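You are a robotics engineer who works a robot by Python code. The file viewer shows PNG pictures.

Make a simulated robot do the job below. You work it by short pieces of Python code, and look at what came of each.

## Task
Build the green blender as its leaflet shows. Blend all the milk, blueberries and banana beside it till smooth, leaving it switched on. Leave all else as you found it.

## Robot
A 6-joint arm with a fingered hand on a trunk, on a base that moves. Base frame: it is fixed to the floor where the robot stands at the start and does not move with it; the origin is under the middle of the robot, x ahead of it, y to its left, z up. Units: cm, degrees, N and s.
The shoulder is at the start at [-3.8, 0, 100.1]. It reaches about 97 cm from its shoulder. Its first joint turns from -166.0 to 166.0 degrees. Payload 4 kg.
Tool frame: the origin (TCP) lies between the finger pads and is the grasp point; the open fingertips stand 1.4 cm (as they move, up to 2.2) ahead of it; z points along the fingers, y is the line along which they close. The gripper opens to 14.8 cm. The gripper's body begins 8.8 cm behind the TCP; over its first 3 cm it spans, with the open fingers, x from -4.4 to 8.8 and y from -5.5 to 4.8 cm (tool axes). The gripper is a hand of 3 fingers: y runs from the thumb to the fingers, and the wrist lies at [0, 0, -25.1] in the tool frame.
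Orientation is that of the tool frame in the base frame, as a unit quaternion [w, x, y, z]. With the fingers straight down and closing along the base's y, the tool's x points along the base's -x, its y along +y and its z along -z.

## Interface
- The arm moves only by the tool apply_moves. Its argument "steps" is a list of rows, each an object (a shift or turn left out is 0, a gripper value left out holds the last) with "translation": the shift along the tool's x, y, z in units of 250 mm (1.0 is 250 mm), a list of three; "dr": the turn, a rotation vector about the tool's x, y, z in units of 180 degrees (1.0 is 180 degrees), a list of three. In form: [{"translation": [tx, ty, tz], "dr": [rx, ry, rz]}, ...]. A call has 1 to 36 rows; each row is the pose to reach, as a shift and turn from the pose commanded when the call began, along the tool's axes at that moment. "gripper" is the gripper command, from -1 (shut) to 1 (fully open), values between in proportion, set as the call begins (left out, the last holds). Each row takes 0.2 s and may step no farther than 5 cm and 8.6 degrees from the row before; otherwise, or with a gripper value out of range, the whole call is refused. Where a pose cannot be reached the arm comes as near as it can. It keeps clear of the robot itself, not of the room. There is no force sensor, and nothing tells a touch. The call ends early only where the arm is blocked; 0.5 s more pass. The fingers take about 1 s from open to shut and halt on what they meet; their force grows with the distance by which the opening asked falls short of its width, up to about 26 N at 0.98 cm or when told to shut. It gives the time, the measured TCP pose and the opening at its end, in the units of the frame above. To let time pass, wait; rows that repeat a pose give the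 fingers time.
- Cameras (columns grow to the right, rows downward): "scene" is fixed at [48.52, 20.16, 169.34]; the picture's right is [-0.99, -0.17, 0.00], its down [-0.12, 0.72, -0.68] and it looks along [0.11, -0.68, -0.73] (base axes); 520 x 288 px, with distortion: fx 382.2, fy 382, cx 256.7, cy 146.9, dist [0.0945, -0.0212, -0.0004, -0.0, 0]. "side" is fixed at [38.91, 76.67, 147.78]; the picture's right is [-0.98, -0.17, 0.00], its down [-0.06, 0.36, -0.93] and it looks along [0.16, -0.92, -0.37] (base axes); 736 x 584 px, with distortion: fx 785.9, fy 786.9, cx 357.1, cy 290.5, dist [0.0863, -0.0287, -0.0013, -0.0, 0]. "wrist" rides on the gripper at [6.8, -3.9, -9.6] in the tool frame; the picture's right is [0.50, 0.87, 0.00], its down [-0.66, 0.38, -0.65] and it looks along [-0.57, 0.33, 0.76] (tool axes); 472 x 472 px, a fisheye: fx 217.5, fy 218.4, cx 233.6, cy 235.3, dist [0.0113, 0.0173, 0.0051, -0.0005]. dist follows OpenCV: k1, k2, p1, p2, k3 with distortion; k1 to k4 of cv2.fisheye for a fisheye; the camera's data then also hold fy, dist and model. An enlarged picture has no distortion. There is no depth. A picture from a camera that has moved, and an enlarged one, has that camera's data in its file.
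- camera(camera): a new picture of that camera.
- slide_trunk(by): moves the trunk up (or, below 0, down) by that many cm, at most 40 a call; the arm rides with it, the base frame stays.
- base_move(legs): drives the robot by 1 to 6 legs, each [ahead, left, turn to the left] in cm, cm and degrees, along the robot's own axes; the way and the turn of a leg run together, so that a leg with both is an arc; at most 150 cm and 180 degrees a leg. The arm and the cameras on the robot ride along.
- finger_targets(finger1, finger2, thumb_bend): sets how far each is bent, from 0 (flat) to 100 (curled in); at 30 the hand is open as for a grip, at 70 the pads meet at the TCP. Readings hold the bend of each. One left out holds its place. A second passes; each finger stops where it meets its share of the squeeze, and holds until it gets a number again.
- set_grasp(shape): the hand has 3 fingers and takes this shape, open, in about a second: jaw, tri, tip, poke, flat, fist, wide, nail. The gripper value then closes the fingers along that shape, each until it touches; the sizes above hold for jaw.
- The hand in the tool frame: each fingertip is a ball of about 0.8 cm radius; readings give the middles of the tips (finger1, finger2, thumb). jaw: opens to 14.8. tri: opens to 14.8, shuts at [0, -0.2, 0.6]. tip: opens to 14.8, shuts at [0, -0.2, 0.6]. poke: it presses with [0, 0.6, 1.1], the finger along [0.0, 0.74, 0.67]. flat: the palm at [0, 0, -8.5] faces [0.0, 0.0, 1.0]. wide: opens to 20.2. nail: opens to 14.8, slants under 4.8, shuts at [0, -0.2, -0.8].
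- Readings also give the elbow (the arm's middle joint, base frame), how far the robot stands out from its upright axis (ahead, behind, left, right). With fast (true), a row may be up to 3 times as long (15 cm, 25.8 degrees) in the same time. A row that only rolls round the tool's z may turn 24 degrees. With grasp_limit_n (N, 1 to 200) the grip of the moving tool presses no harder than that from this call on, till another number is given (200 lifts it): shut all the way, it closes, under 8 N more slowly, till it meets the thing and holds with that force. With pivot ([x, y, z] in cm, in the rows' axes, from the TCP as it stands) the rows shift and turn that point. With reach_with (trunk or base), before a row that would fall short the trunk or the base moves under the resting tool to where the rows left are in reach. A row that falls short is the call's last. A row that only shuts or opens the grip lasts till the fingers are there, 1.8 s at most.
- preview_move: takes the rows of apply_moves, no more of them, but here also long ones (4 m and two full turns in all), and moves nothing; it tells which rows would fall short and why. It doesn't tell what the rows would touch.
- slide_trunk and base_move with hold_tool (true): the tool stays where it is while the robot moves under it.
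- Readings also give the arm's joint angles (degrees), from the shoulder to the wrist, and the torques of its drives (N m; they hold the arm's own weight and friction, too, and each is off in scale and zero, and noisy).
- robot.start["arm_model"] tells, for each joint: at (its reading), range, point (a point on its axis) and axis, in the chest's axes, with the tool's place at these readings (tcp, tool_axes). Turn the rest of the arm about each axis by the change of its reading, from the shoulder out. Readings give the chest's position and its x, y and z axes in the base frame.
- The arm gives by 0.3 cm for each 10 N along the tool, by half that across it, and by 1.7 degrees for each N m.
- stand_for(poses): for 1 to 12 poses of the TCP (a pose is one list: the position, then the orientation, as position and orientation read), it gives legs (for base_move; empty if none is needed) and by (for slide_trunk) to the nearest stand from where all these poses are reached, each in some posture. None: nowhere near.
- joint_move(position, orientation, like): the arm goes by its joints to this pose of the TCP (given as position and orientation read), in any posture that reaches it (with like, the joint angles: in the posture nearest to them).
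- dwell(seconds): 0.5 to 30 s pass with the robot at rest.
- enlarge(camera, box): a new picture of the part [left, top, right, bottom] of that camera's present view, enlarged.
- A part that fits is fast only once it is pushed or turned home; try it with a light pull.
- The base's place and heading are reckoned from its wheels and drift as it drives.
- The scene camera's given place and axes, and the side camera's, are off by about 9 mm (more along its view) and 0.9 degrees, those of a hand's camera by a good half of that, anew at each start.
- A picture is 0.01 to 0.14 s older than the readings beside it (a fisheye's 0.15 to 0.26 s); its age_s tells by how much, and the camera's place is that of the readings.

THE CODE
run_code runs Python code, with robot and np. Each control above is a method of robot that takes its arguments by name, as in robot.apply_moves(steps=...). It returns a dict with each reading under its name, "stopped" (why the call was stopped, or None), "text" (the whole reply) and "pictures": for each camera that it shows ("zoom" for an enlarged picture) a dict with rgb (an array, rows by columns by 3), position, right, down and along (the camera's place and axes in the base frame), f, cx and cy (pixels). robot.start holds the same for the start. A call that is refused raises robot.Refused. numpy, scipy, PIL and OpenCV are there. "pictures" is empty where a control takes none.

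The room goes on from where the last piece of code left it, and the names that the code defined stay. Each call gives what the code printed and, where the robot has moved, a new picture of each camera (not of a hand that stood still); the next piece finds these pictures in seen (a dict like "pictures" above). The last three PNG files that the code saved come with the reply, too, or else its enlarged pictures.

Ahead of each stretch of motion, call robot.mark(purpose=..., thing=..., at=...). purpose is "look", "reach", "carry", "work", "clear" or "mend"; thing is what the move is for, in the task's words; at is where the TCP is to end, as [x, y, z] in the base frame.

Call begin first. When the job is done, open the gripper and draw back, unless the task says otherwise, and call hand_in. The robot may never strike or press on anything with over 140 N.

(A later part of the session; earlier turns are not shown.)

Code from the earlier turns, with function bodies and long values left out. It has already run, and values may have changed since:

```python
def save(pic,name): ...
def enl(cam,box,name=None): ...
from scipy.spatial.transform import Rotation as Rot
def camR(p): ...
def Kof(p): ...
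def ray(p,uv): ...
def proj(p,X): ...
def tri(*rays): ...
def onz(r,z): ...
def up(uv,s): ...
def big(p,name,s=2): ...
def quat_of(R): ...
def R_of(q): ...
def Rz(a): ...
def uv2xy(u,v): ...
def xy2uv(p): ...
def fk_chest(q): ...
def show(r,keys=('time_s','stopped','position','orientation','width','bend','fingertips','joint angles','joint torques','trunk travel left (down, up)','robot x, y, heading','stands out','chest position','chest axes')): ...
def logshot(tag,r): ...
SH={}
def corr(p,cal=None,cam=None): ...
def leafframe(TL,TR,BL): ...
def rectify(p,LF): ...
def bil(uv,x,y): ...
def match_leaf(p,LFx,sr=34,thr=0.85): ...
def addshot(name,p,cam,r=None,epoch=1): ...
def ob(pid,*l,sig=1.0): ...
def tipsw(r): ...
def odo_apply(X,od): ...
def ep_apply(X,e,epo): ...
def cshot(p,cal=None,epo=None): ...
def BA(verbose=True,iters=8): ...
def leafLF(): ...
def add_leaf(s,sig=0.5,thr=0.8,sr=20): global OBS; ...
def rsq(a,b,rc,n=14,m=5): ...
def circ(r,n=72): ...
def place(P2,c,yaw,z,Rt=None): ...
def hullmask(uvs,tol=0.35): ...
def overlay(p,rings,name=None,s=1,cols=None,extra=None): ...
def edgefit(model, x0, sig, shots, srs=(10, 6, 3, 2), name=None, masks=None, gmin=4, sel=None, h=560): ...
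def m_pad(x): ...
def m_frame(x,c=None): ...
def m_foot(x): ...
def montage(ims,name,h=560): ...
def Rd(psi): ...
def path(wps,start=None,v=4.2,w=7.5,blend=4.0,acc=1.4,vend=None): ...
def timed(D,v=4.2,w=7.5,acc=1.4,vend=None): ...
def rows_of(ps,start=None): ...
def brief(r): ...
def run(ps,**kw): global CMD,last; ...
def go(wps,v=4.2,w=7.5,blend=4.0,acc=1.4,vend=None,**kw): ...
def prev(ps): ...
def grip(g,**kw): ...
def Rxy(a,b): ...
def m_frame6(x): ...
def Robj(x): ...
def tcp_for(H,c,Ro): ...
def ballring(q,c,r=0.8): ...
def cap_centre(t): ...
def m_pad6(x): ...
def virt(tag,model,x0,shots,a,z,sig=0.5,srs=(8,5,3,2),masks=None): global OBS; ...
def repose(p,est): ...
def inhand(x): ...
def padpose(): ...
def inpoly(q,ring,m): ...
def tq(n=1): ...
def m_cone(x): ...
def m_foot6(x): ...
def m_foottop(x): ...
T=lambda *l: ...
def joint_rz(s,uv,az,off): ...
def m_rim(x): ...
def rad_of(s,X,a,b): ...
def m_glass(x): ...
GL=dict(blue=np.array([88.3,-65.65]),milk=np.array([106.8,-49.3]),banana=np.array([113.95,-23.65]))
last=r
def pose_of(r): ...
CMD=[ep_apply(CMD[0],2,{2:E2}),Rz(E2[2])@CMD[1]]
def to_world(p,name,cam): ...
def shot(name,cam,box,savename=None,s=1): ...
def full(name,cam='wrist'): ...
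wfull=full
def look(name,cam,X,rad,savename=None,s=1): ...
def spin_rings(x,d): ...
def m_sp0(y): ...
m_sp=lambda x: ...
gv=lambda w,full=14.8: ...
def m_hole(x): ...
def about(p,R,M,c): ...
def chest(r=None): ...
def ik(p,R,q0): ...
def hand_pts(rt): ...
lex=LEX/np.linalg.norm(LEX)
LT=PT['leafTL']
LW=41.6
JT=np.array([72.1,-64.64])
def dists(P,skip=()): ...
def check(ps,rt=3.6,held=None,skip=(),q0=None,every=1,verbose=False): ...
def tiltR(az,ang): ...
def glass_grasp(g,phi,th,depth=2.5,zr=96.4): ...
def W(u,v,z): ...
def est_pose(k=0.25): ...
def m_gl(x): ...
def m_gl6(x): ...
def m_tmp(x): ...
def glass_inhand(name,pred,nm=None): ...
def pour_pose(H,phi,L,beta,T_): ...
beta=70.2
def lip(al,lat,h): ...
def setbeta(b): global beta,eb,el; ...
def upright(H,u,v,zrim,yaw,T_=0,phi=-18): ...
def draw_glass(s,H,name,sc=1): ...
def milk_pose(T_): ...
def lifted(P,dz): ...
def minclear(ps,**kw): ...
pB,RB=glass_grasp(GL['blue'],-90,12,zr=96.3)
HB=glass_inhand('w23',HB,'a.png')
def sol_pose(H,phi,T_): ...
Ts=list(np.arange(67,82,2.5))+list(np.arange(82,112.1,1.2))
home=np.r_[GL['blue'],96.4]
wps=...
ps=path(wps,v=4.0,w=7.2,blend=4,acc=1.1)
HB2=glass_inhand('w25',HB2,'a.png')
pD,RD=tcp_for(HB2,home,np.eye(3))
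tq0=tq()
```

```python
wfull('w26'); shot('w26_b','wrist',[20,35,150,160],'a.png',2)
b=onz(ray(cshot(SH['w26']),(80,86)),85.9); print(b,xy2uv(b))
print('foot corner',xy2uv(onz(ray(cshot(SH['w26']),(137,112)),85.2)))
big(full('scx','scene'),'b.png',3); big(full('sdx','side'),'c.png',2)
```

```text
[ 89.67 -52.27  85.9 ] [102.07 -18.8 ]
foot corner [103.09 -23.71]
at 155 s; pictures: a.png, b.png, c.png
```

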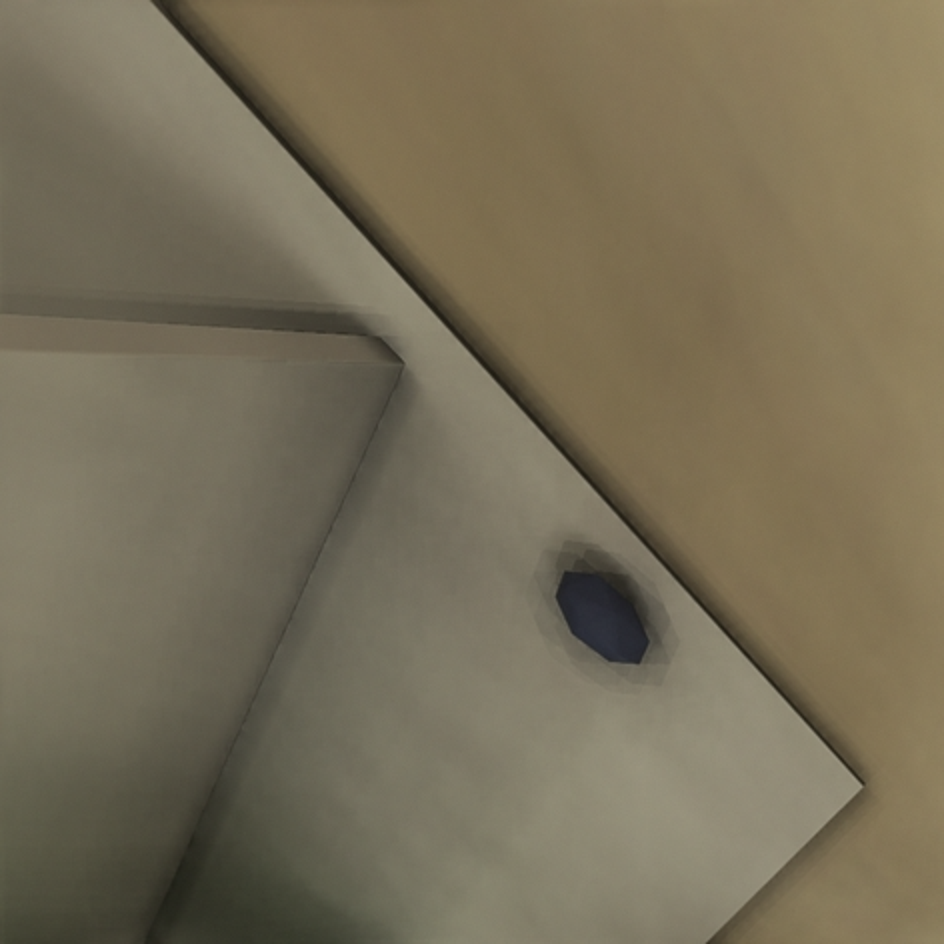

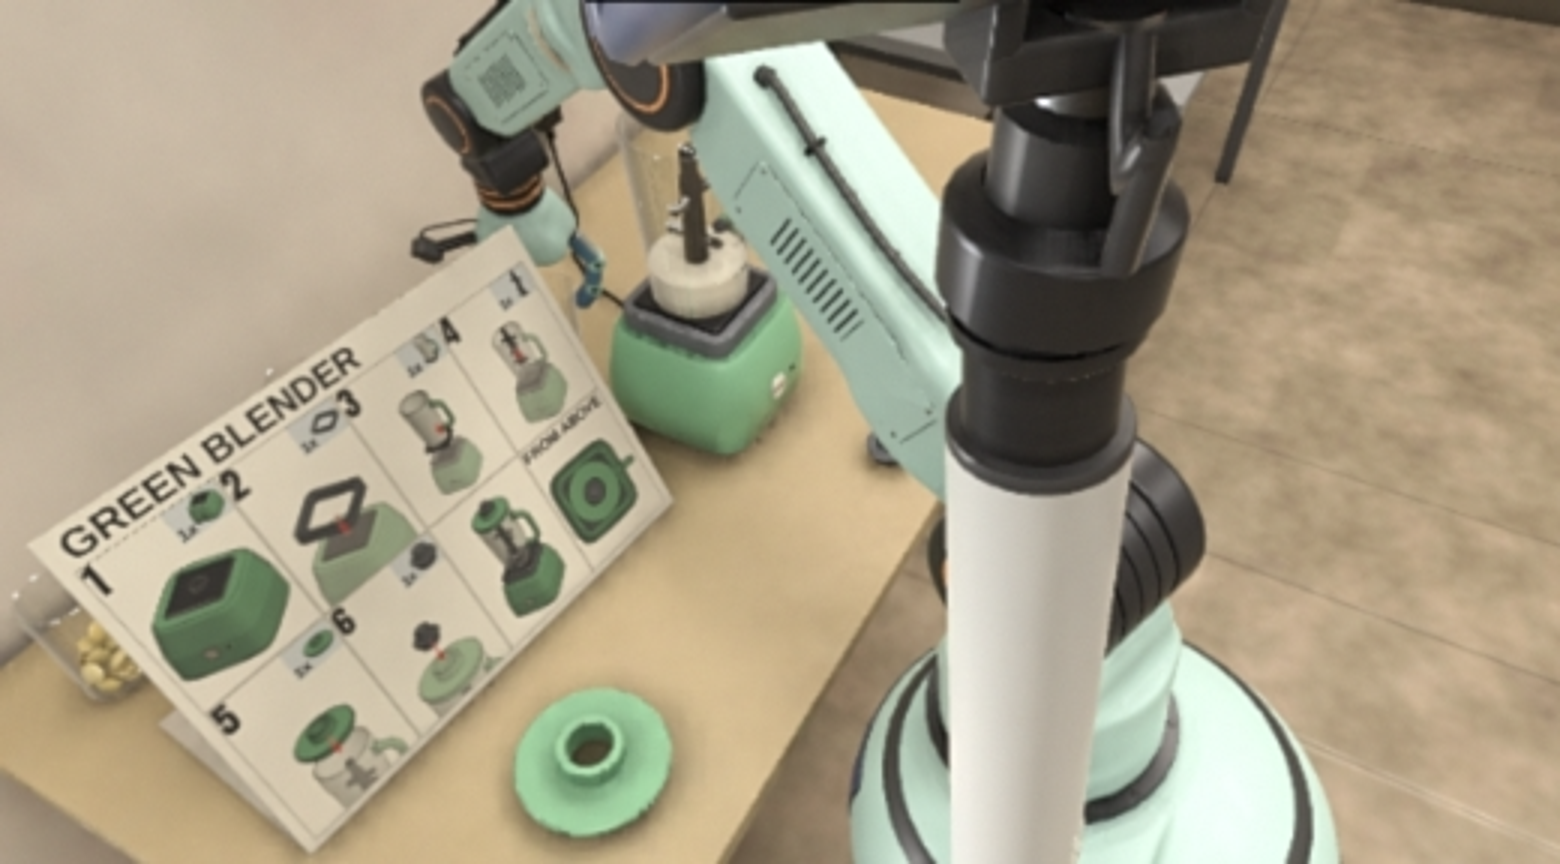

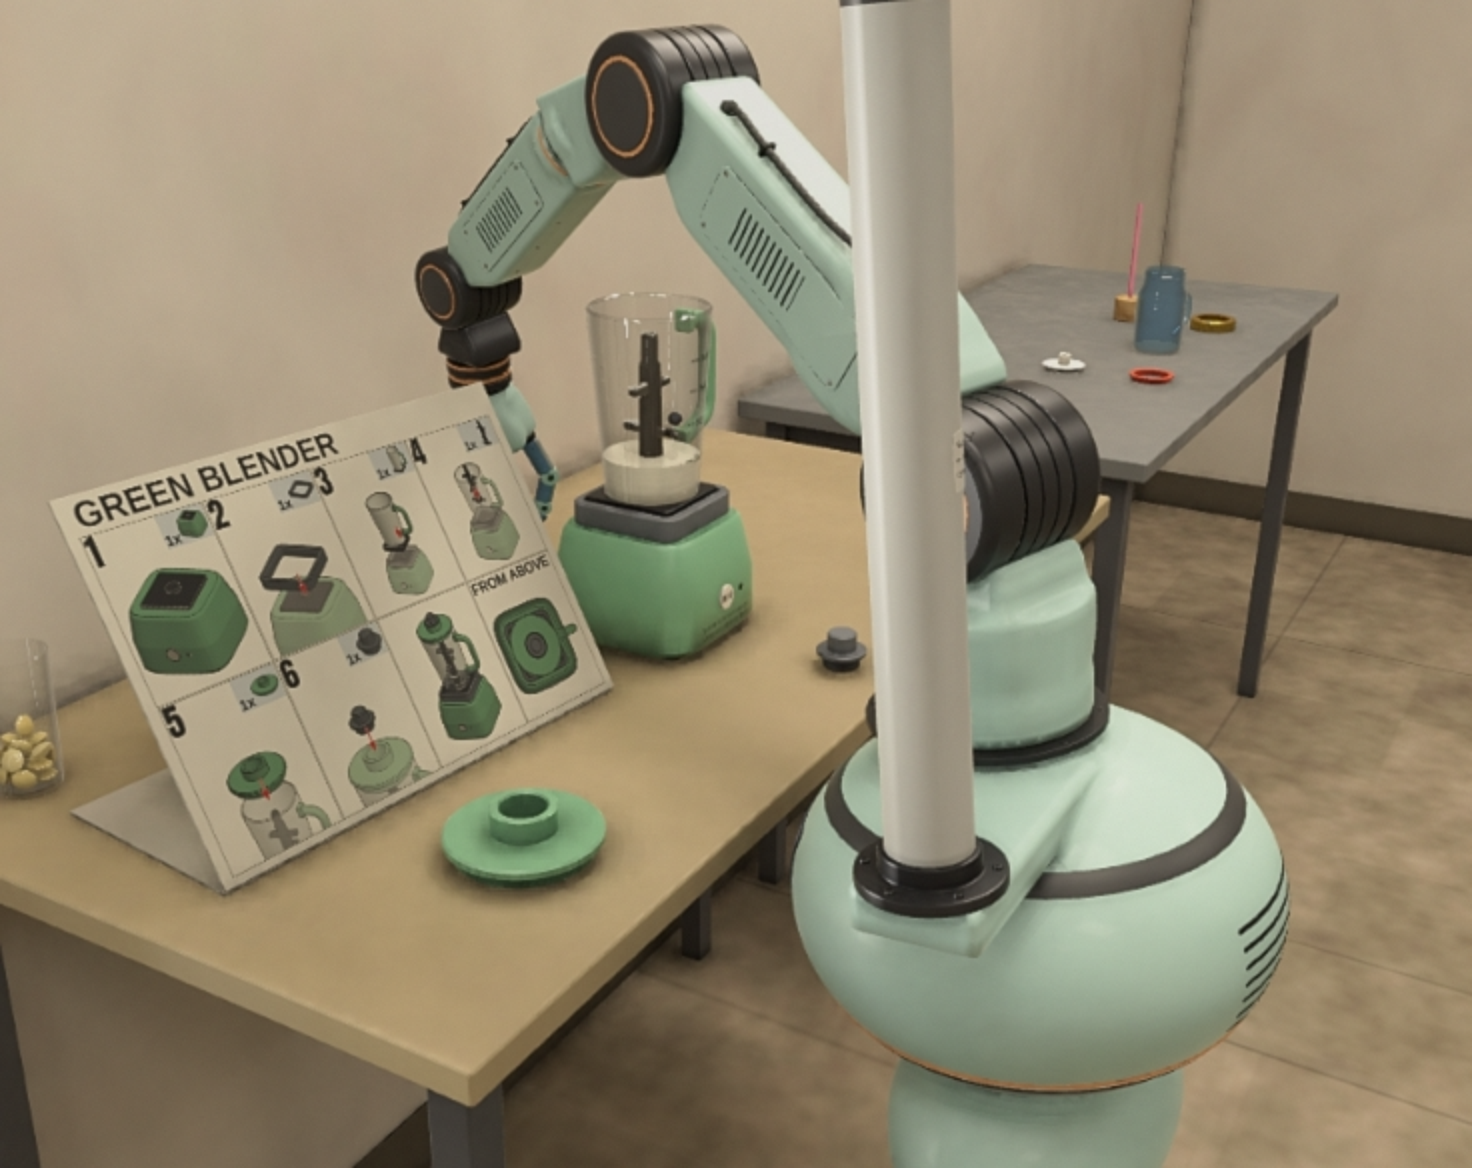

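```python
q=cshot(SH['w26_b'])
b=onz(ray(q,up((602,617),2)),85.85); print('berry',b,xy2uv(b))
sc_=onz(ray(q,up((402,364),2)),85.2); print('strut foot',sc_,xy2uv(sc_), xy2uv(onz(ray(q,up((378,337),2)),85.2)))
print('strut base line',xy2uv(onz(ray(q,up((150,940),2)),85.2)))
ra=ray(q,up((0,367),2)); print('strut edge ray',[np.r_[xy2uv(onz(ra,z)),z] for z in(86,88,90,92)])
print('plate edge',xy2uv(onz(ray(q,up((152,0),2)),85.2)),xy2uv(onz(ray(q,up((863,785),2)),85.2)))
big(SH['w26'],'a.png',3); big(SH['w21'],'b.png',3); big(SH['w15'],'c.png',3)
```

```text
berry [ 89.7  -52.24  85.85] [102.09 -18.77]
strut foot [ 91.62 -49.4   85.2 ] [102.93 -15.44] [102.99 -15.16]
strut base line [ 85.66 -13.49]
strut edge ray [array([ 98.61, -12.28,  86.  ]), array([ 99.9 , -13.71,  88.  ]), array([101.18, -15.14,  90.  ]), array([102.46, -16.57,  92.  ])]
plate edge [104.3  -12.94] [103.1  -23.75]
at 155 s; pictures: a.png, b.png, c.png
```

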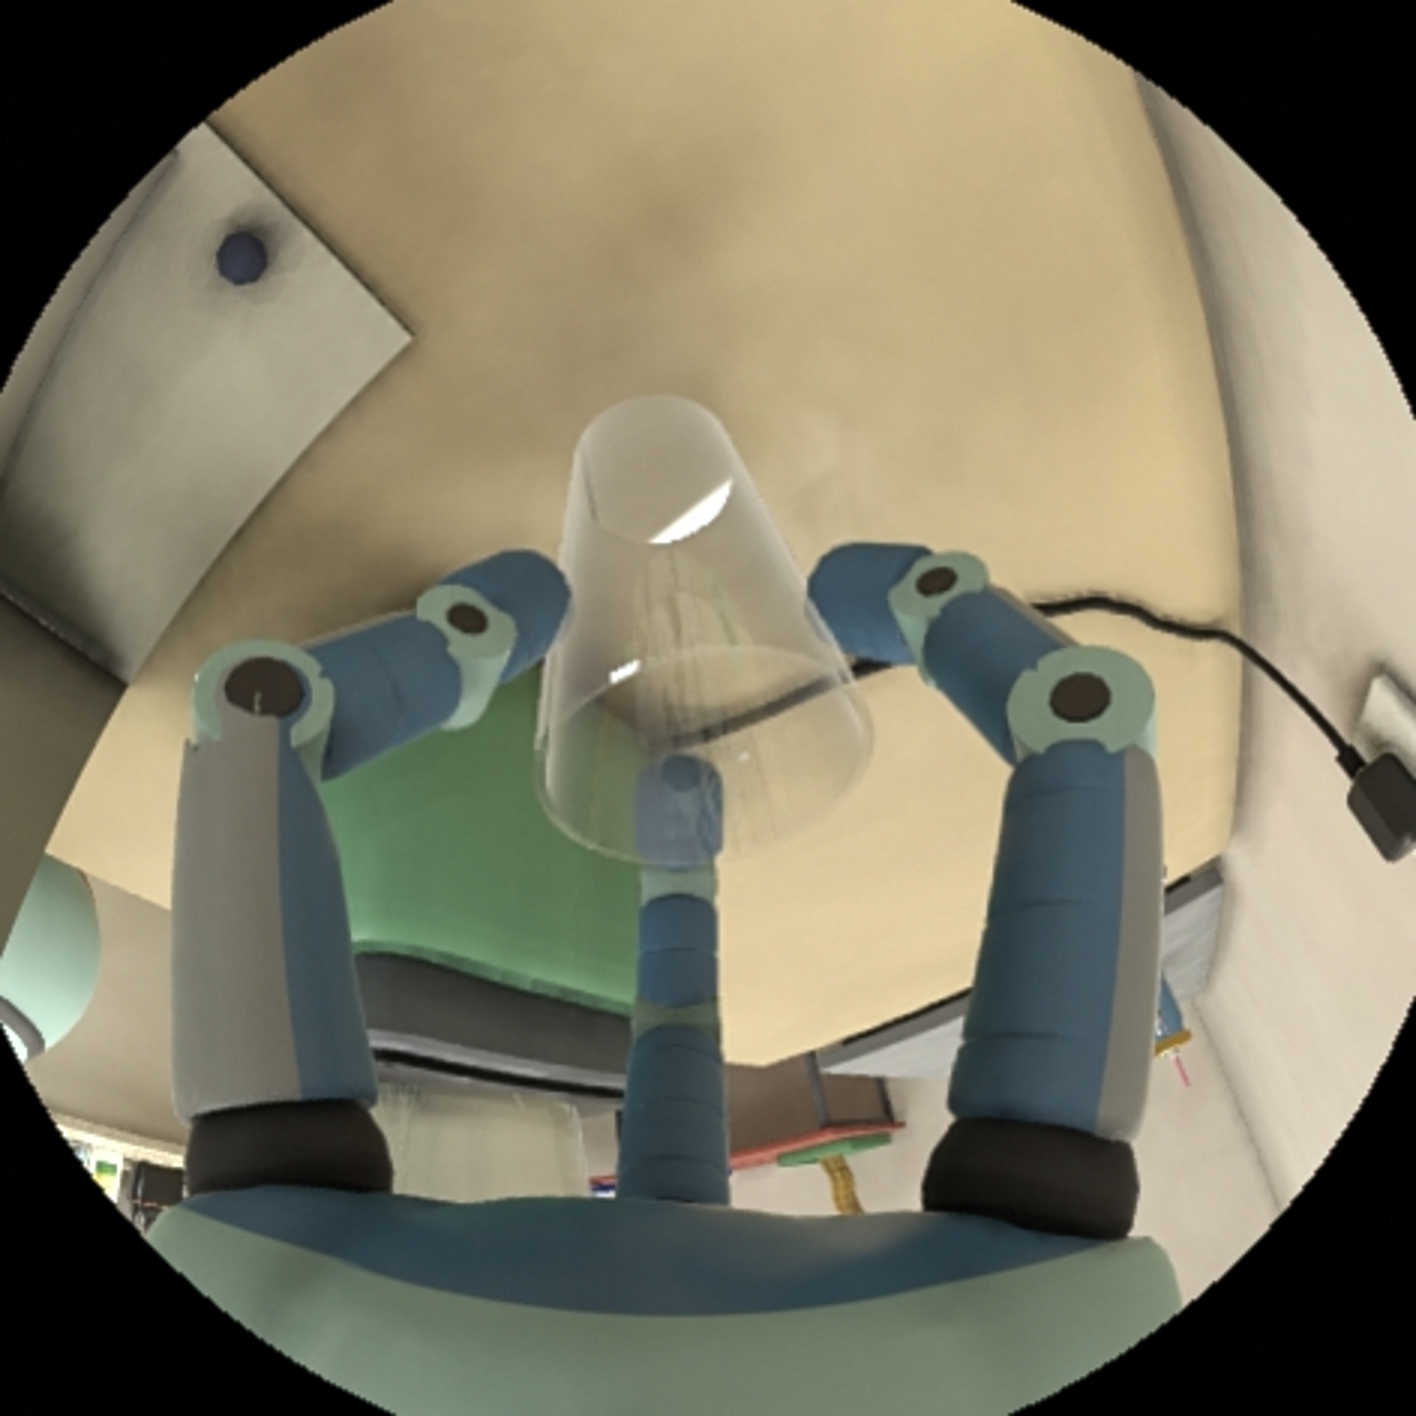

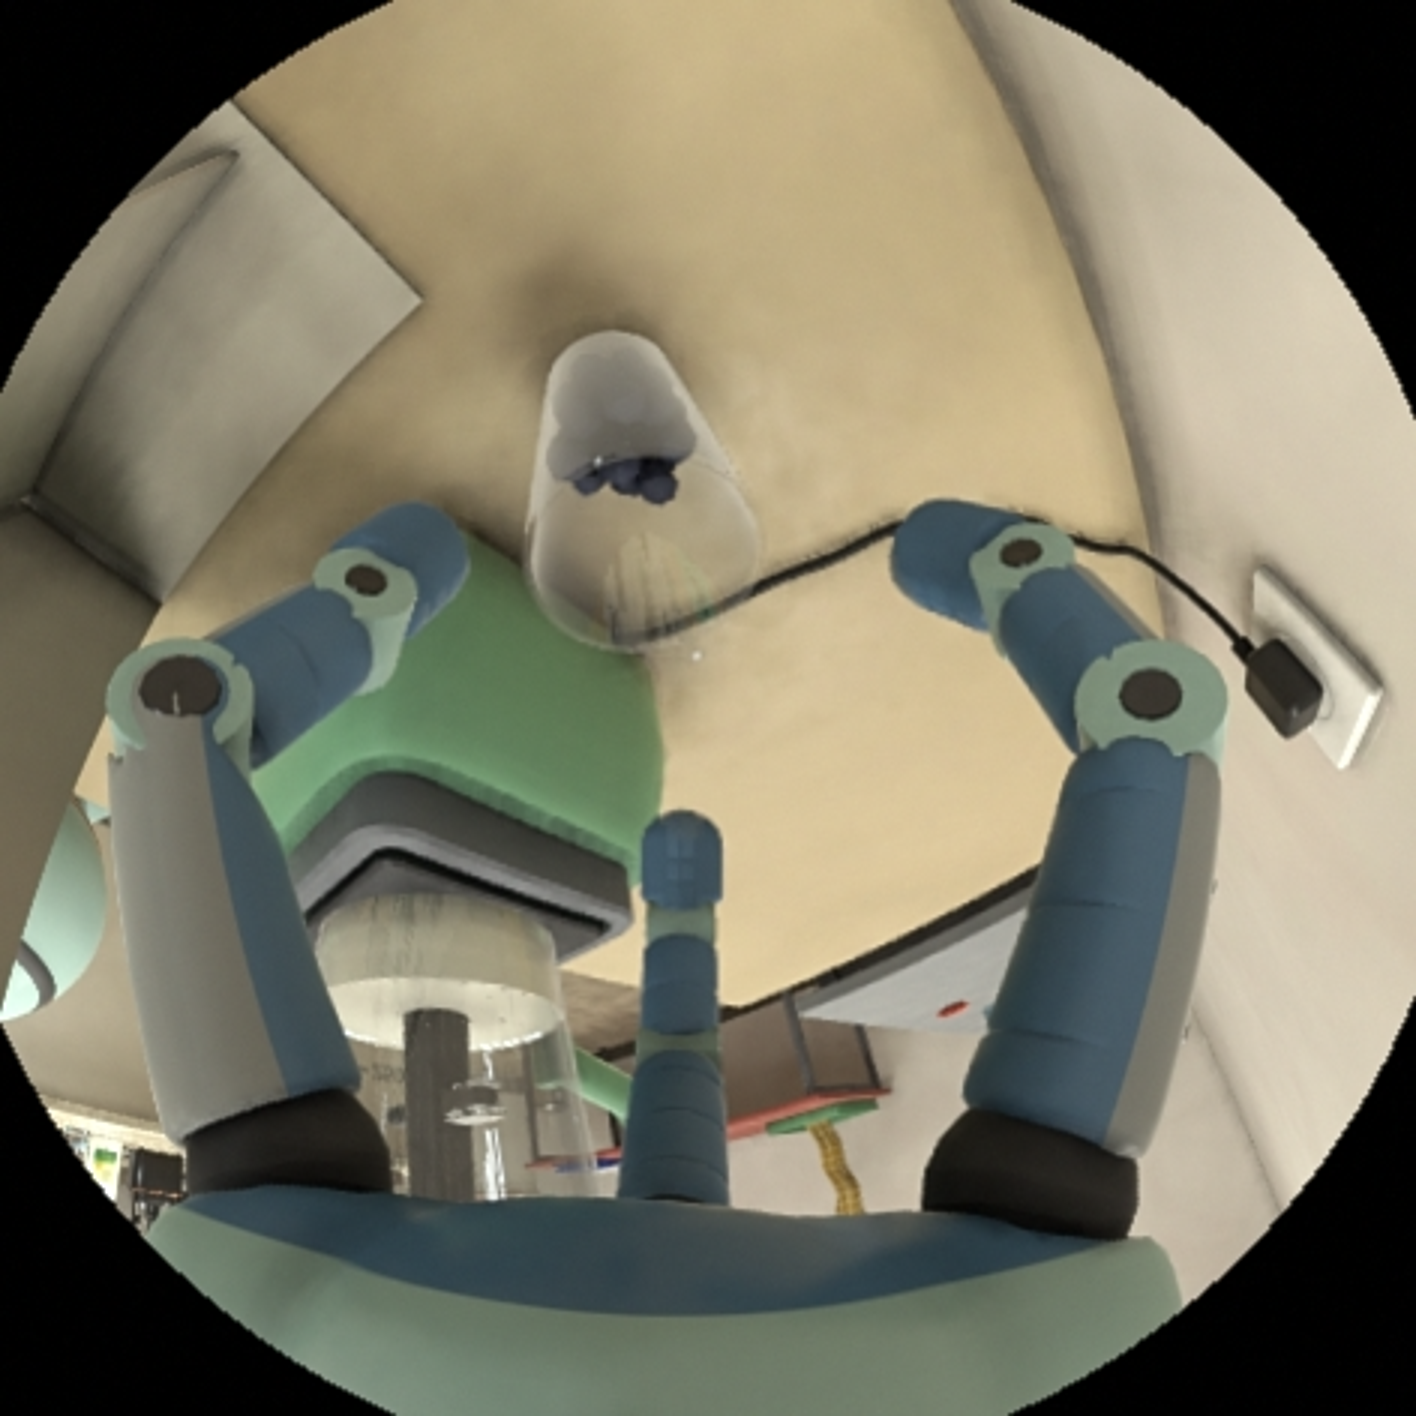

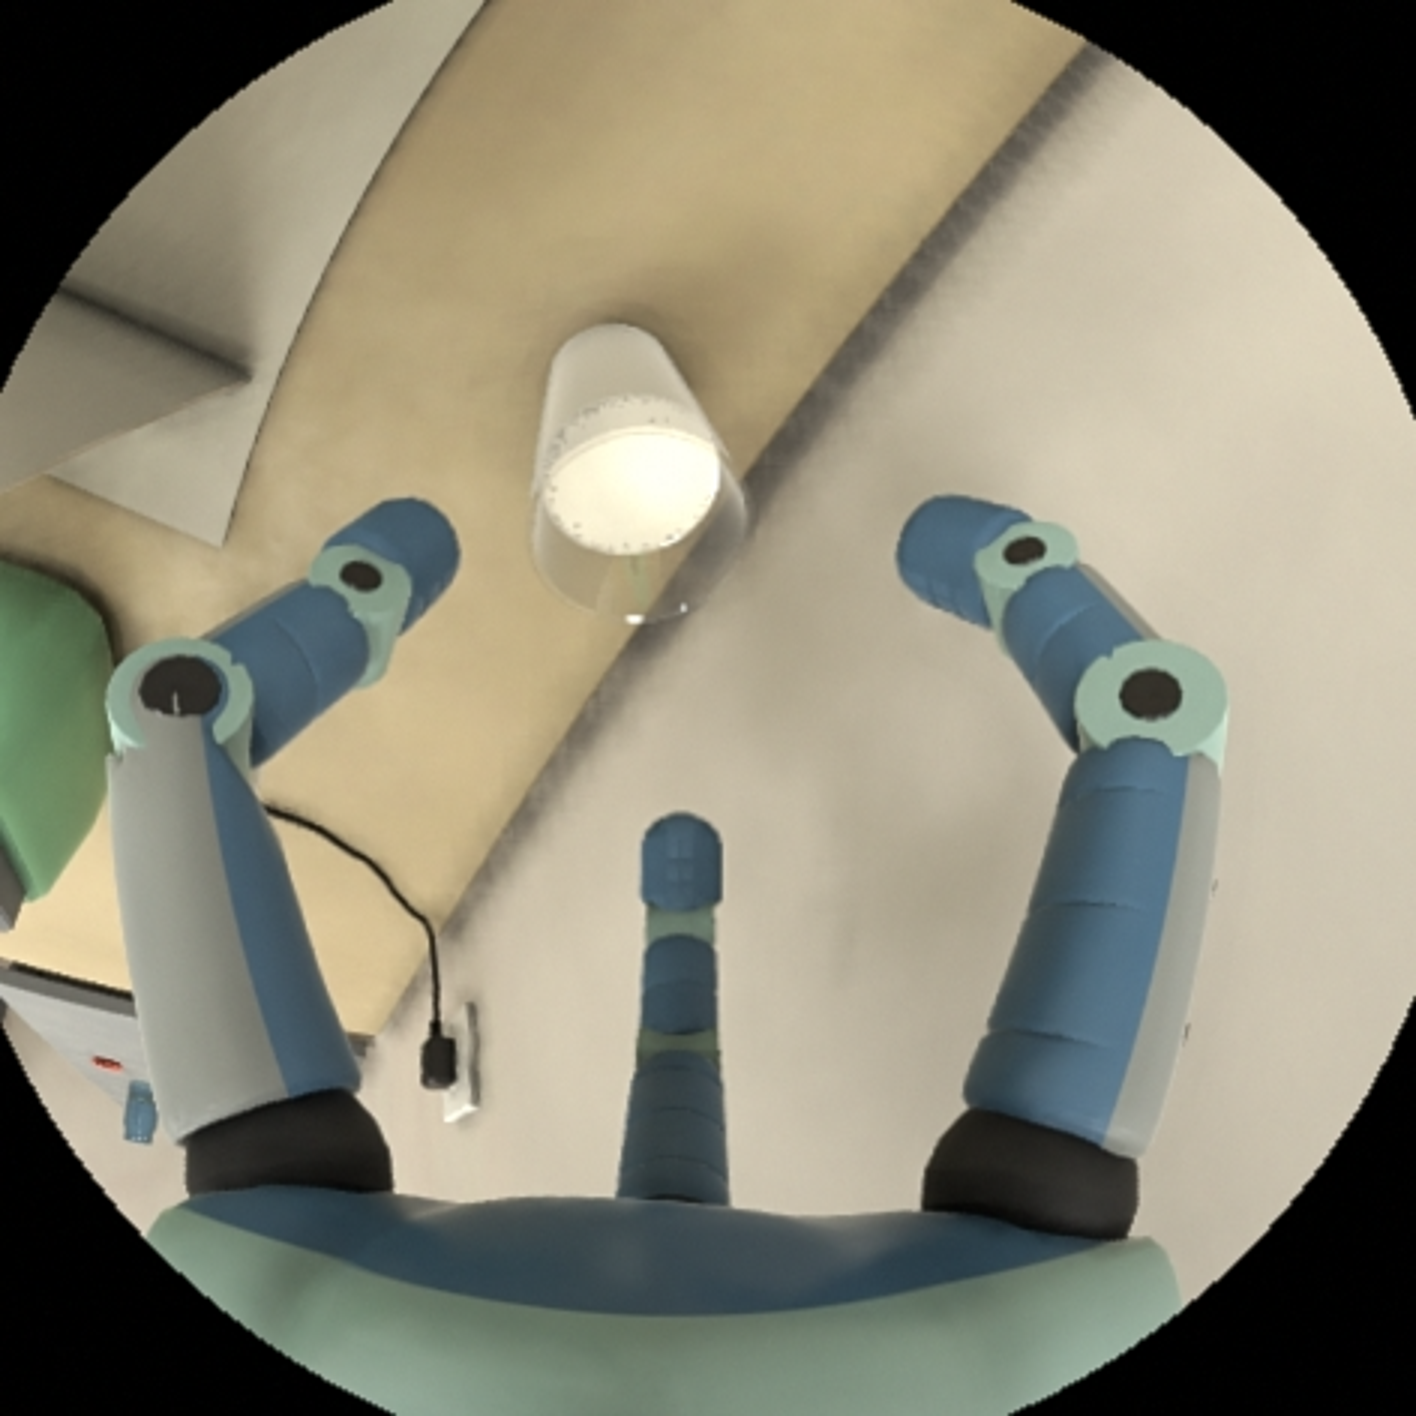

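```python
_d0=dists
gA=W(103.0,-15.3,85.2); gB=W(85.7,-13.35,85.2); gd=(gB-gA)/np.linalg.norm(gB-gA); gn=np.array([-gd[1],gd[0],0])
def dists(P,skip=()):
    D=_d0(P,skip); d=P[:,:3]-gA; a=d@gd; z=d[:,2]; s=d@gn
    e=np.maximum((0.33*z-a)/np.hypot(1,.33),0); e=np.hypot(e,np.maximum(z-21,0)); e=np.hypot(e,np.maximum(a-(17.3-0.56*z),0)*.87)
    D['gusset']=(np.hypot(e,s)-0.25-P[:,3]).min(); return D
def clear1(p,R,rt,q0,HP=None,fr=4.5):
    q,e,pts=ik(p,R,q0); HP=hand_pts(rt) if HP is None else HP
    w=pts[5]; fa=(w-pts[4])/np.linalg.norm(w-pts[4]); ax=np.cross(fa,R[:,2]); ax/=np.linalg.norm(ax)+1e-9
    A=np.array([[*(w+ax*s),4.0] for s in(-2.2,0,2.2)]+[[*(w-fa*s),fr] for s in(4,6,8,10,12,15,18,21,25,32)])
    D={('h',k):v for k,v in dists(np.c_[HP[:,:3]@R.T+p,HP[:,3]],('table',)).items()}; D.update({('a',k):v for k,v in dists(A).items()})
    return q,e,D
BER=b.copy(); res_=[]; HP=hand_pts(2.3)
for az in range(-90,11,10):
    for th in (14,18,22,26,30):
        best=None
        for psi in range(-280,60,15):
            R=tiltR(az,th)@Rd(psi); p=BER+[0,0,.5]-0.6*R[:,2]
            D=dists(np.c_[HP[:,:3]@R.T+p,HP[:,3]],('table',)); m=min(D.values())
            if best is None or m>best[0]: best=(m,psi,p,R)
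        m,psi,p,R=best; q,e,D=clear1(p,R,2.3,[15,55,0,60,0,70,-110-psi],HP)
        k=sorted(D,key=D.get)[:3]; res_.append((D[k[0]],az,th,psi,round(e,2),q.round(0),[(a,round(D[a],1)) for a in k]))
for r_ in sorted(res_,key=lambda a:-a[0])[:16]: print(*r_[1:])
```

```text
-90 26 -250 0.0 [ 18.  57.   0.  69.  24.  68. 109.] [(('a', 'leaf'), np.float64(0.8)), (('h', 'blue'), np.float64(1.0)), (('h', 'gusset'), np.float64(1.1))]
-30 18 -250 0.0 [  9.  58.   0.  64.   1.  71. 130.] [(('a', 'leaf'), np.float64(0.7)), (('h', 'gusset'), np.float64(0.8)), (('h', 'blue'), np.float64(3.8))]
-20 18 -250 0.0 [  8.  58.   0.  64.  -2.  71. 132.] [(('a', 'leaf'), np.float64(0.7)), (('h', 'gusset'), np.float64(0.8)), (('h', 'blue'), np.float64(4.0))]
-20 22 -250 0.0 [  8.  61.   0.  57.  -2.  78. 133.] [(('a', 'leaf'), np.float64(0.7)), (('h', 'gusset'), np.float64(0.8)), (('h', 'blue'), np.float64(4.0))]
-30 22 -250 0.0 [  9.  61.   0.  57.   1.  78. 130.] [(('a', 'leaf'), np.float64(0.7)), (('h', 'gusset'), np.float64(0.8)), (('h', 'blue'), np.float64(3.8))]
-80 30 -265 0.0 [ 18.  62.   0.  59.  22.  78. 127.] [(('h', 'blue'), np.float64(0.6)), (('a', 'leaf'), np.float64(0.7)), (('h', 'gusset'), np.float64(1.3))]
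-40 18 -250 0.0 [ 11.  58.   0.  64.   4.  71. 127.] [(('a', 'leaf'), np.float64(0.6)), (('h', 'gusset'), np.float64(0.8)), (('h', 'blue'), np.float64(3.6))]
-40 22 -250 0.0 [ 11.  61.   0.  57.   4.  78. 127.] [(('a', 'leaf'), np.float64(0.6)), (('h', 'gusset'), np.float64(0.8)), (('h', 'blue'), np.float64(3.5))]
-10 18 -250 0.0 [  7.  57.   0.  65.  -5.  70. 135.] [(('h', 'gusset'), np.float64(0.6)), (('a', 'leaf'), np.float64(0.6)), (('h', 'blue'), np.float64(4.3))]
-50 22 -250 0.0 [ 12.  60.   0.  59.   8.  76. 124.] [(('a', 'leaf'), np.float64(0.5)), (('h', 'gusset'), np.float64(0.8)), (('h', 'blue'), np.float64(3.1))]
-10 22 -250 0.0 [  6.  60.   0.  59.  -6.  76. 135.] [(('h', 'gusset'), np.float64(0.5)), (('a', 'leaf'), np.float64(0.6)), (('h', 'blue'), np.float64(4.3))]
-50 18 -250 0.0 [ 12.  57.   0.  65.   7.  70. 124.] [(('a', 'leaf'), np.float64(0.5)), (('h', 'gusset'), np.float64(0.9)), (('h', 'blue'), np.float64(3.5))]
-80 26 -265 0.0 [ 17.  59.   0.  64.  20.  73. 128.] [(('a', 'leaf'), np.float64(0.4)), (('h', 'gusset'), np.float64(1.1)), (('h', 'blue'), np.float64(1.2))]
-90 30 -235 0.0 [19. 59.  0. 65. 26. 73. 93.] [(('h', 'blue'), np.float64(0.4)), (('h', 'gusset'), np.float64(0.7)), (('a', 'jug'), np.float64(1.1))]
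-30 14 -250 0.0 [  9.  54.   0.  70.   1.  64. 130.] [(('a', 'leaf'), np.float64(0.4)), (('h', 'gusset'), np.float64(0.8)), (('h', 'blue'), np.float64(3.9))]
-20 14 -250 0.0 [  8.  54.   0.  70.  -1.  64. 132.] [(('a', 'leaf'), np.float64(0.4)), (('h', 'gusset'), np.float64(0.8)), (('h', 'leaf'), np.float64(4.1))]
at 155 s; pictures: none, as the robot has not moved
```

```python
qq,e,pts=ik(*est_pose(),last['joint angles']); w=pts[5]; fa=(w-pts[4])/np.linalg.norm(w-pts[4]); print(qq,last['joint angles'],w,fa)
ax=np.cross(fa,CMD[1][:,2]); ax/=np.linalg.norm(ax); dn=np.cross(ax,fa); dn*=-np.sign(dn[2])
look('sd_a','side',w-fa*7,16); look('sc_a','scene',w-fa*7,14)
def sect(s,a=3.0,b=3.5): return np.array([w-fa*s+ax*i*a+dn*j*b for i,j in((1,1),(-1,1),(-1,-1),(1,-1))])
C_=circ(3.8,30); rings=[sect(s) for s in(5,10,15)]+[w+ax*s+C_[:,:1]*fa+C_[:,1:]*dn for s in(-4.3,4.3)]+[np.array([LT,LT+lex*LW])]
overlay(SH['sd_a'],rings,'a.png',s=2); overlay(SH['sc_a'],rings,'b.png',s=3);
```

```text
[17.63 43.72  0.   77.78 -7.12 47.89 56.72] [17.7, 42.9, 0.0, 78.8, -7.2, 47.6, 56.8] [ 88.   -61.2  118.93] [ 0.62 -0.51 -0.6 ]
at 155 s; pictures: a.png, b.png
```

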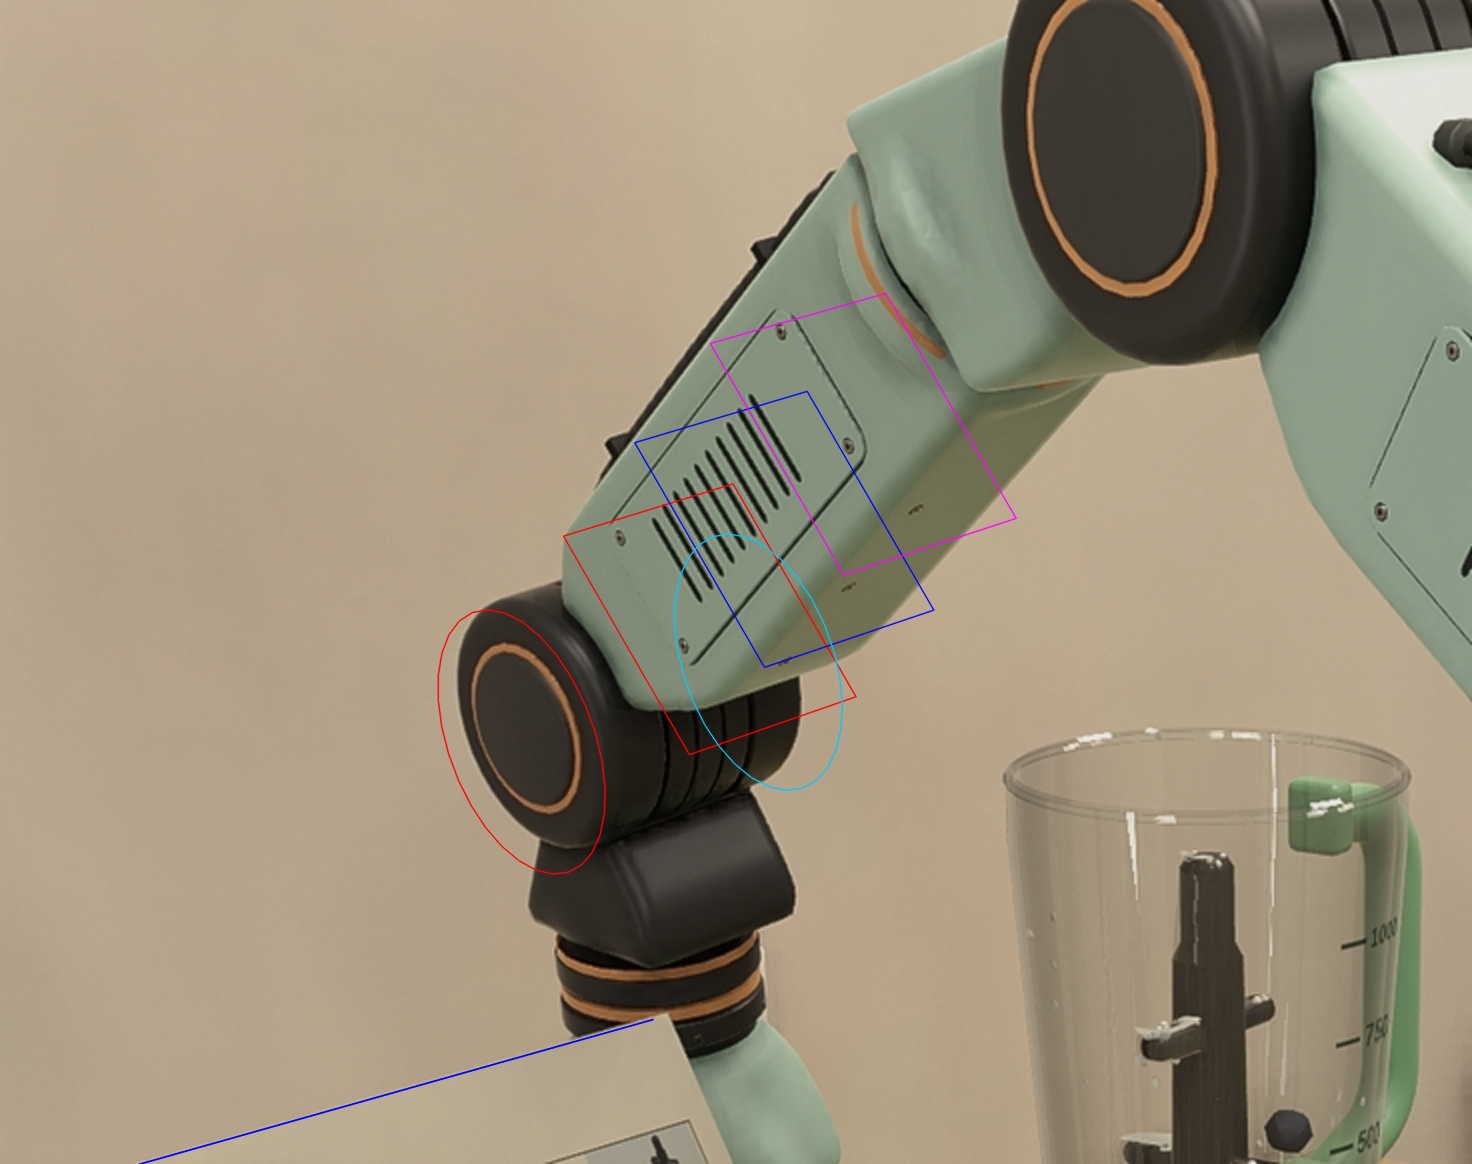

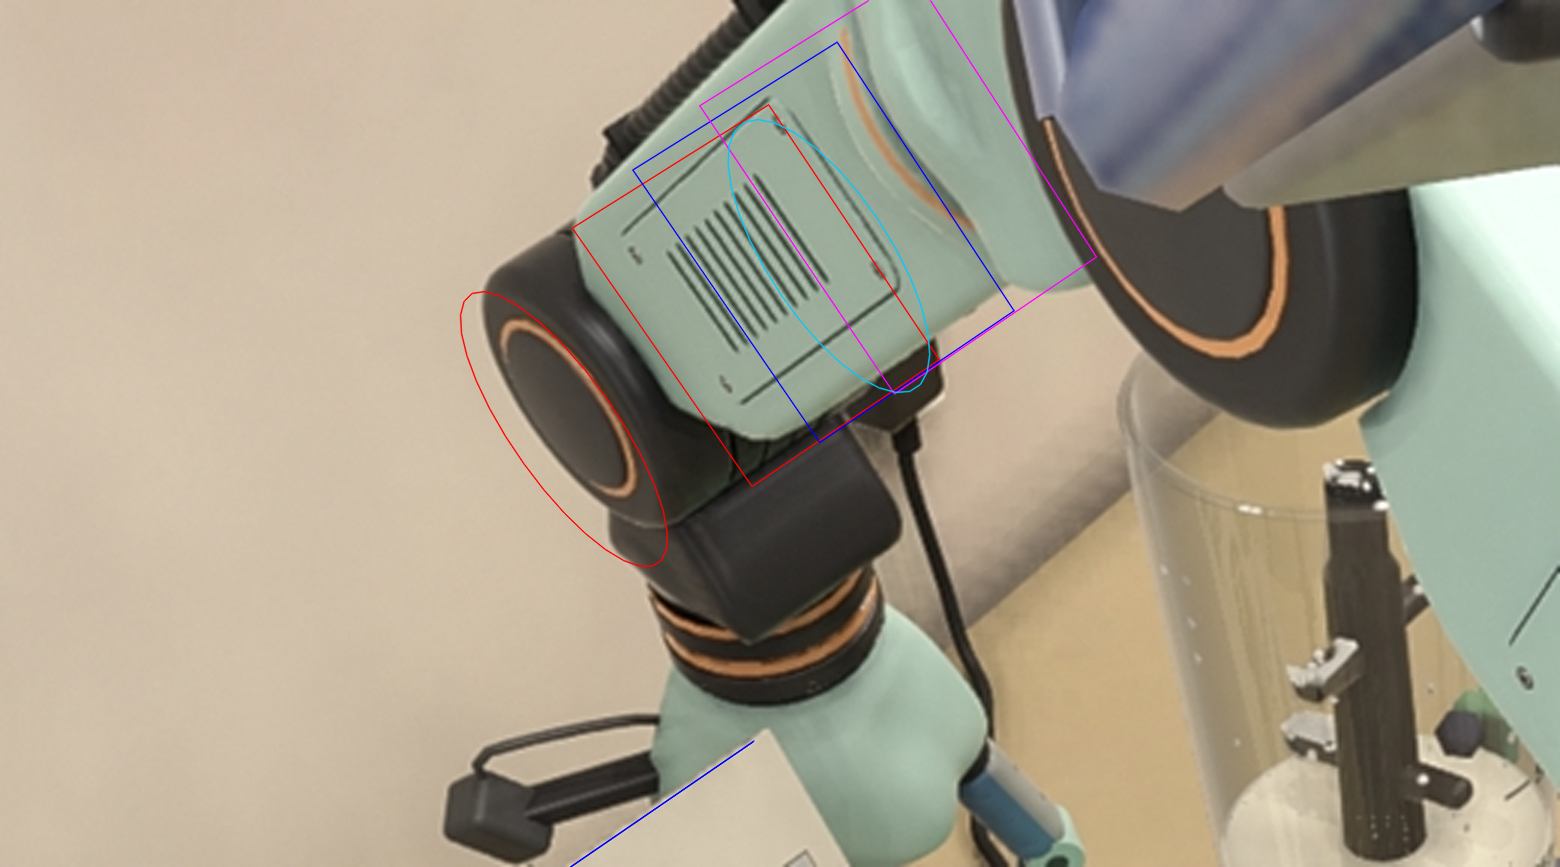

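```python
LW=42.3
def arm_pts(pts,R):
    w=pts[5]; fa=(w-pts[4])/np.linalg.norm(w-pts[4]); ax=np.cross(fa,R[:,2]); ax/=np.linalg.norm(ax)+1e-9; dn=np.cross(ax,fa); dz=np.cross(ax,R[:,2])
    S=[[*(w+ax*s+fa*c[0]+dn*c[1]),0.3] for s in(-3.3,0,3.3) for c in circ(3.1,16)]
    for s in np.arange(4,24,1.0):
        for i in (-1,0,1):
            for j in(-1,1): S.append([*(w-fa*s+ax*i*2.7+dn*j*(2.7+0.03*s)),0.3])
    for s in (3.5,5,7):
        for i in(-1,0,1):
            for j in(-1,1): S.append([*(w+R[:,2]*s+ax*i*2.8+dz*j*2.8),0.3])
    return np.array(S+[[*(w-fa*s),5.5] for s in(26,32)])
def hand_pts2(rt):
    H=hand_pts(rt); return H[H[:,2]>-17]
def clear2(p,R,rt,q0,skip=('table',)):
    q,e,pts=ik(p,R,q0); HP=hand_pts2(rt)
    D={'h_'+k:v for k,v in dists(np.c_[HP[:,:3]@R.T+p,HP[:,3]],skip).items()}; D.update({'a_'+k:v for k,v in dists(arm_pts(pts,R)).items()})
    return q,e,D
for az in(-20,-40,-60):
    for th in (8,10,12,14):
        R=tiltR(az,th)@Rd(-250); p=BER+[0,0,.35]-0.6*R[:,2]
        q,e,D=clear2(p,R,2.3,[15,55,0,60,0,70,130]); k=sorted(D,key=D.get)[:3]; print(az,th,q.round(0),[(a,round(float(D[a]),1)) for a in k])
```

```text
-20 8 [  9.  50.   0.  78.  -0.  54. 131.] [('a_leaf', 0.7), ('h_gusset', 0.7), ('h_blue', 4.1)]
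-20 10 [  9.  52.   0.  75.  -1.  57. 131.] [('h_gusset', 0.8), ('a_leaf', 1.0), ('h_blue', 4.1)]
-20 12 [  8.  53.   0.  73.  -1.  60. 132.] [('h_gusset', 0.8), ('a_leaf', 1.4), ('h_blue', 4.1)]
-20 14 [  8.  54.   0.  70.  -1.  64. 132.] [('h_gusset', 0.8), ('a_leaf', 1.6), ('h_blue', 4.1)]
-40 8 [ 10.  50.   0.  78.   3.  54. 128.] [('a_leaf', 0.5), ('h_gusset', 0.9), ('h_blue', 4.0)]
-40 10 [ 10.  52.   0.  75.   3.  57. 128.] [('a_leaf', 0.8), ('h_gusset', 0.9), ('h_blue', 3.9)]
-40 12 [ 10.  53.   0.  73.   3.  60. 127.] [('h_gusset', 0.9), ('a_leaf', 1.1), ('h_blue', 3.8)]
-40 14 [ 10.  55.   0.  70.   4.  64. 127.] [('h_gusset', 0.8), ('a_leaf', 1.3), ('h_blue', 3.8)]
-60 8 [ 11.  50.   0.  79.   6.  53. 125.] [('a_leaf', 0.4), ('h_gusset', 0.9), ('h_blue', 3.8)]
-60 10 [ 11.  51.   0.  77.   7.  56. 124.] [('a_leaf', 0.2), ('h_gusset', 0.9), ('h_blue', 3.7)]
-60 12 [ 12.  52.   0.  74.   8.  59. 123.] [('a_leaf', 0.5), ('h_gusset', 0.9), ('h_blue', 3.6)]
-60 14 [ 12.  54.   0.  72.   9.  62. 122.] [('a_leaf', 0.7), ('h_gusset', 0.9), ('h_blue', 3.5)]
at 155 s; pictures: none, as the robot has not moved
```

```python
def check2(ps,rt,skip=('table',),q0=None):
    q=np.array(last['joint angles'] if q0 is None else q0); B={}; Q=[]
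    for i,(p,R) in enumerate(ps):
        q,e,D=clear2(p,R,rt,q,skip); Q.append(q)
        for k,v in D.items():
            if v<B.get(k,(4,))[0]: B[k]=(round(float(v),1),i)
    print(len(ps),B,np.min(Q,0).round(0),np.max(Q,0).round(0))
RBe=tiltR(-25,11)@Rd(-250); pBe=BER+[0,0,.4]-0.6*RBe[:,2]
up1=(CMD[0]+[0,0,6.5],CMD[1]); ps1=path([up1],v=2.5,acc=1.1); check2(ps1,5.2)
ps2=path([(W(109.5,-23,101.5),tiltR(0,9)@Rd(-215)),(W(106,-20,95),tiltR(-25,11)@Rd(-245)),(pBe-4*RBe[:,2],RBe)],start=up1,v=2.8,w=6.5,blend=3,acc=0.9); check2(ps2,2.4); check2(ps2[:6],5.2)
```

```text
5 {'h_leaf': (3.0, 4), 'h_base': (1.9, 0), 'h_blue': (0.9, 0), 'a_leaf': (2.4, 0)} [18. 39.  0. 75. -7. 48. 55.] [18. 43.  0. 78. -6. 55. 57.]
15 {'h_leaf': (2.8, 1), 'h_blue': (2.1, 0), 'h_wall': (4.0, 7), 'h_gusset': (1.0, 14), 'a_leaf': (3.1, 14)} [ 9. 39.  0. 48. -7. 56. 57.] [ 17.  53.   0.  75.   0.  82. 131.]
6 {'h_leaf': (2.8, 1), 'h_blue': (2.7, 0)} [11. 39.  0. 53. -7. 56. 57.] [17. 50.  0. 75. -5. 77. 87.]
at 155 s; pictures: none, as the robot has not moved
```

```python
robot.mark(purpose='clear',thing='glass of blueberries',at=up1[0].tolist())
r=grip(gv(8.8))
run(ps1)
robot.mark(purpose='mend',thing='stray blueberry',at=pBe.tolist())
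run(ps2,gripper=gv(3.2)); print(last['fingertips'])
wfull('w27'); big(SH['w27'],'a.png',3); look('w27_b','wrist',BER,4); overlay(SH['w27_b'],[ballring(cshot(SH['w27_b']),BER,0.72)],'b.png',s=2)
look('sd_a','side',W(102,-20,112),14,'c.png')
```

```text
t 156.3 stop None pos [ 87.72 -64.83  94.52] err [-0.27  0.22  0.47] aerr [-0.18 -0.03 -0.27] w 8.89 bend [46.0, 46.0, 46.0] 
  q [17.7, 42.9, 0.0, 78.9, -7.2, 47.5, 56.9] tq [0.82, -22.6, -0.17, -7.17, -0.05, -0.07, -0.03] chest [37.59, -22.92, 115.42]
t 157.7 stop None pos [ 87.77 -64.76 100.84] err [-0.22  0.29  0.29] aerr [-0.07 -0.03 -0.27] w 8.87 bend [46.0, 46.0, 46.0] 
  q [17.7, 37.9, 0.0, 76.9, -6.5, 54.5, 55.8] tq [0.59, -21.09, -0.01, -7.76, -0.14, 0.0, 0.0] chest [37.59, -22.92, 115.42]
t 161.1 stop None pos [ 90.24 -52.44  90.9 ] err [-0.25  0.17  0.13] aerr [-0.19  0.21 -0.13] w 3.25 bend [62.0, 61.0, 61.0] 
  q [8.8, 48.9, 0.0, 73.3, -0.2, 63.1, 130.9] tq [0.15, -23.64, 0.0, -6.64, 0.06, 0.1, -0.06] chest [37.58, -22.92, 115.42]
[[2.08, 1.13, 0.55], [-2.14, 1.18, 0.65], [0.02, -2.46, 0.56]]
at 161 s; pictures: scene, wrist, side, a.png, b.png, c.png
```

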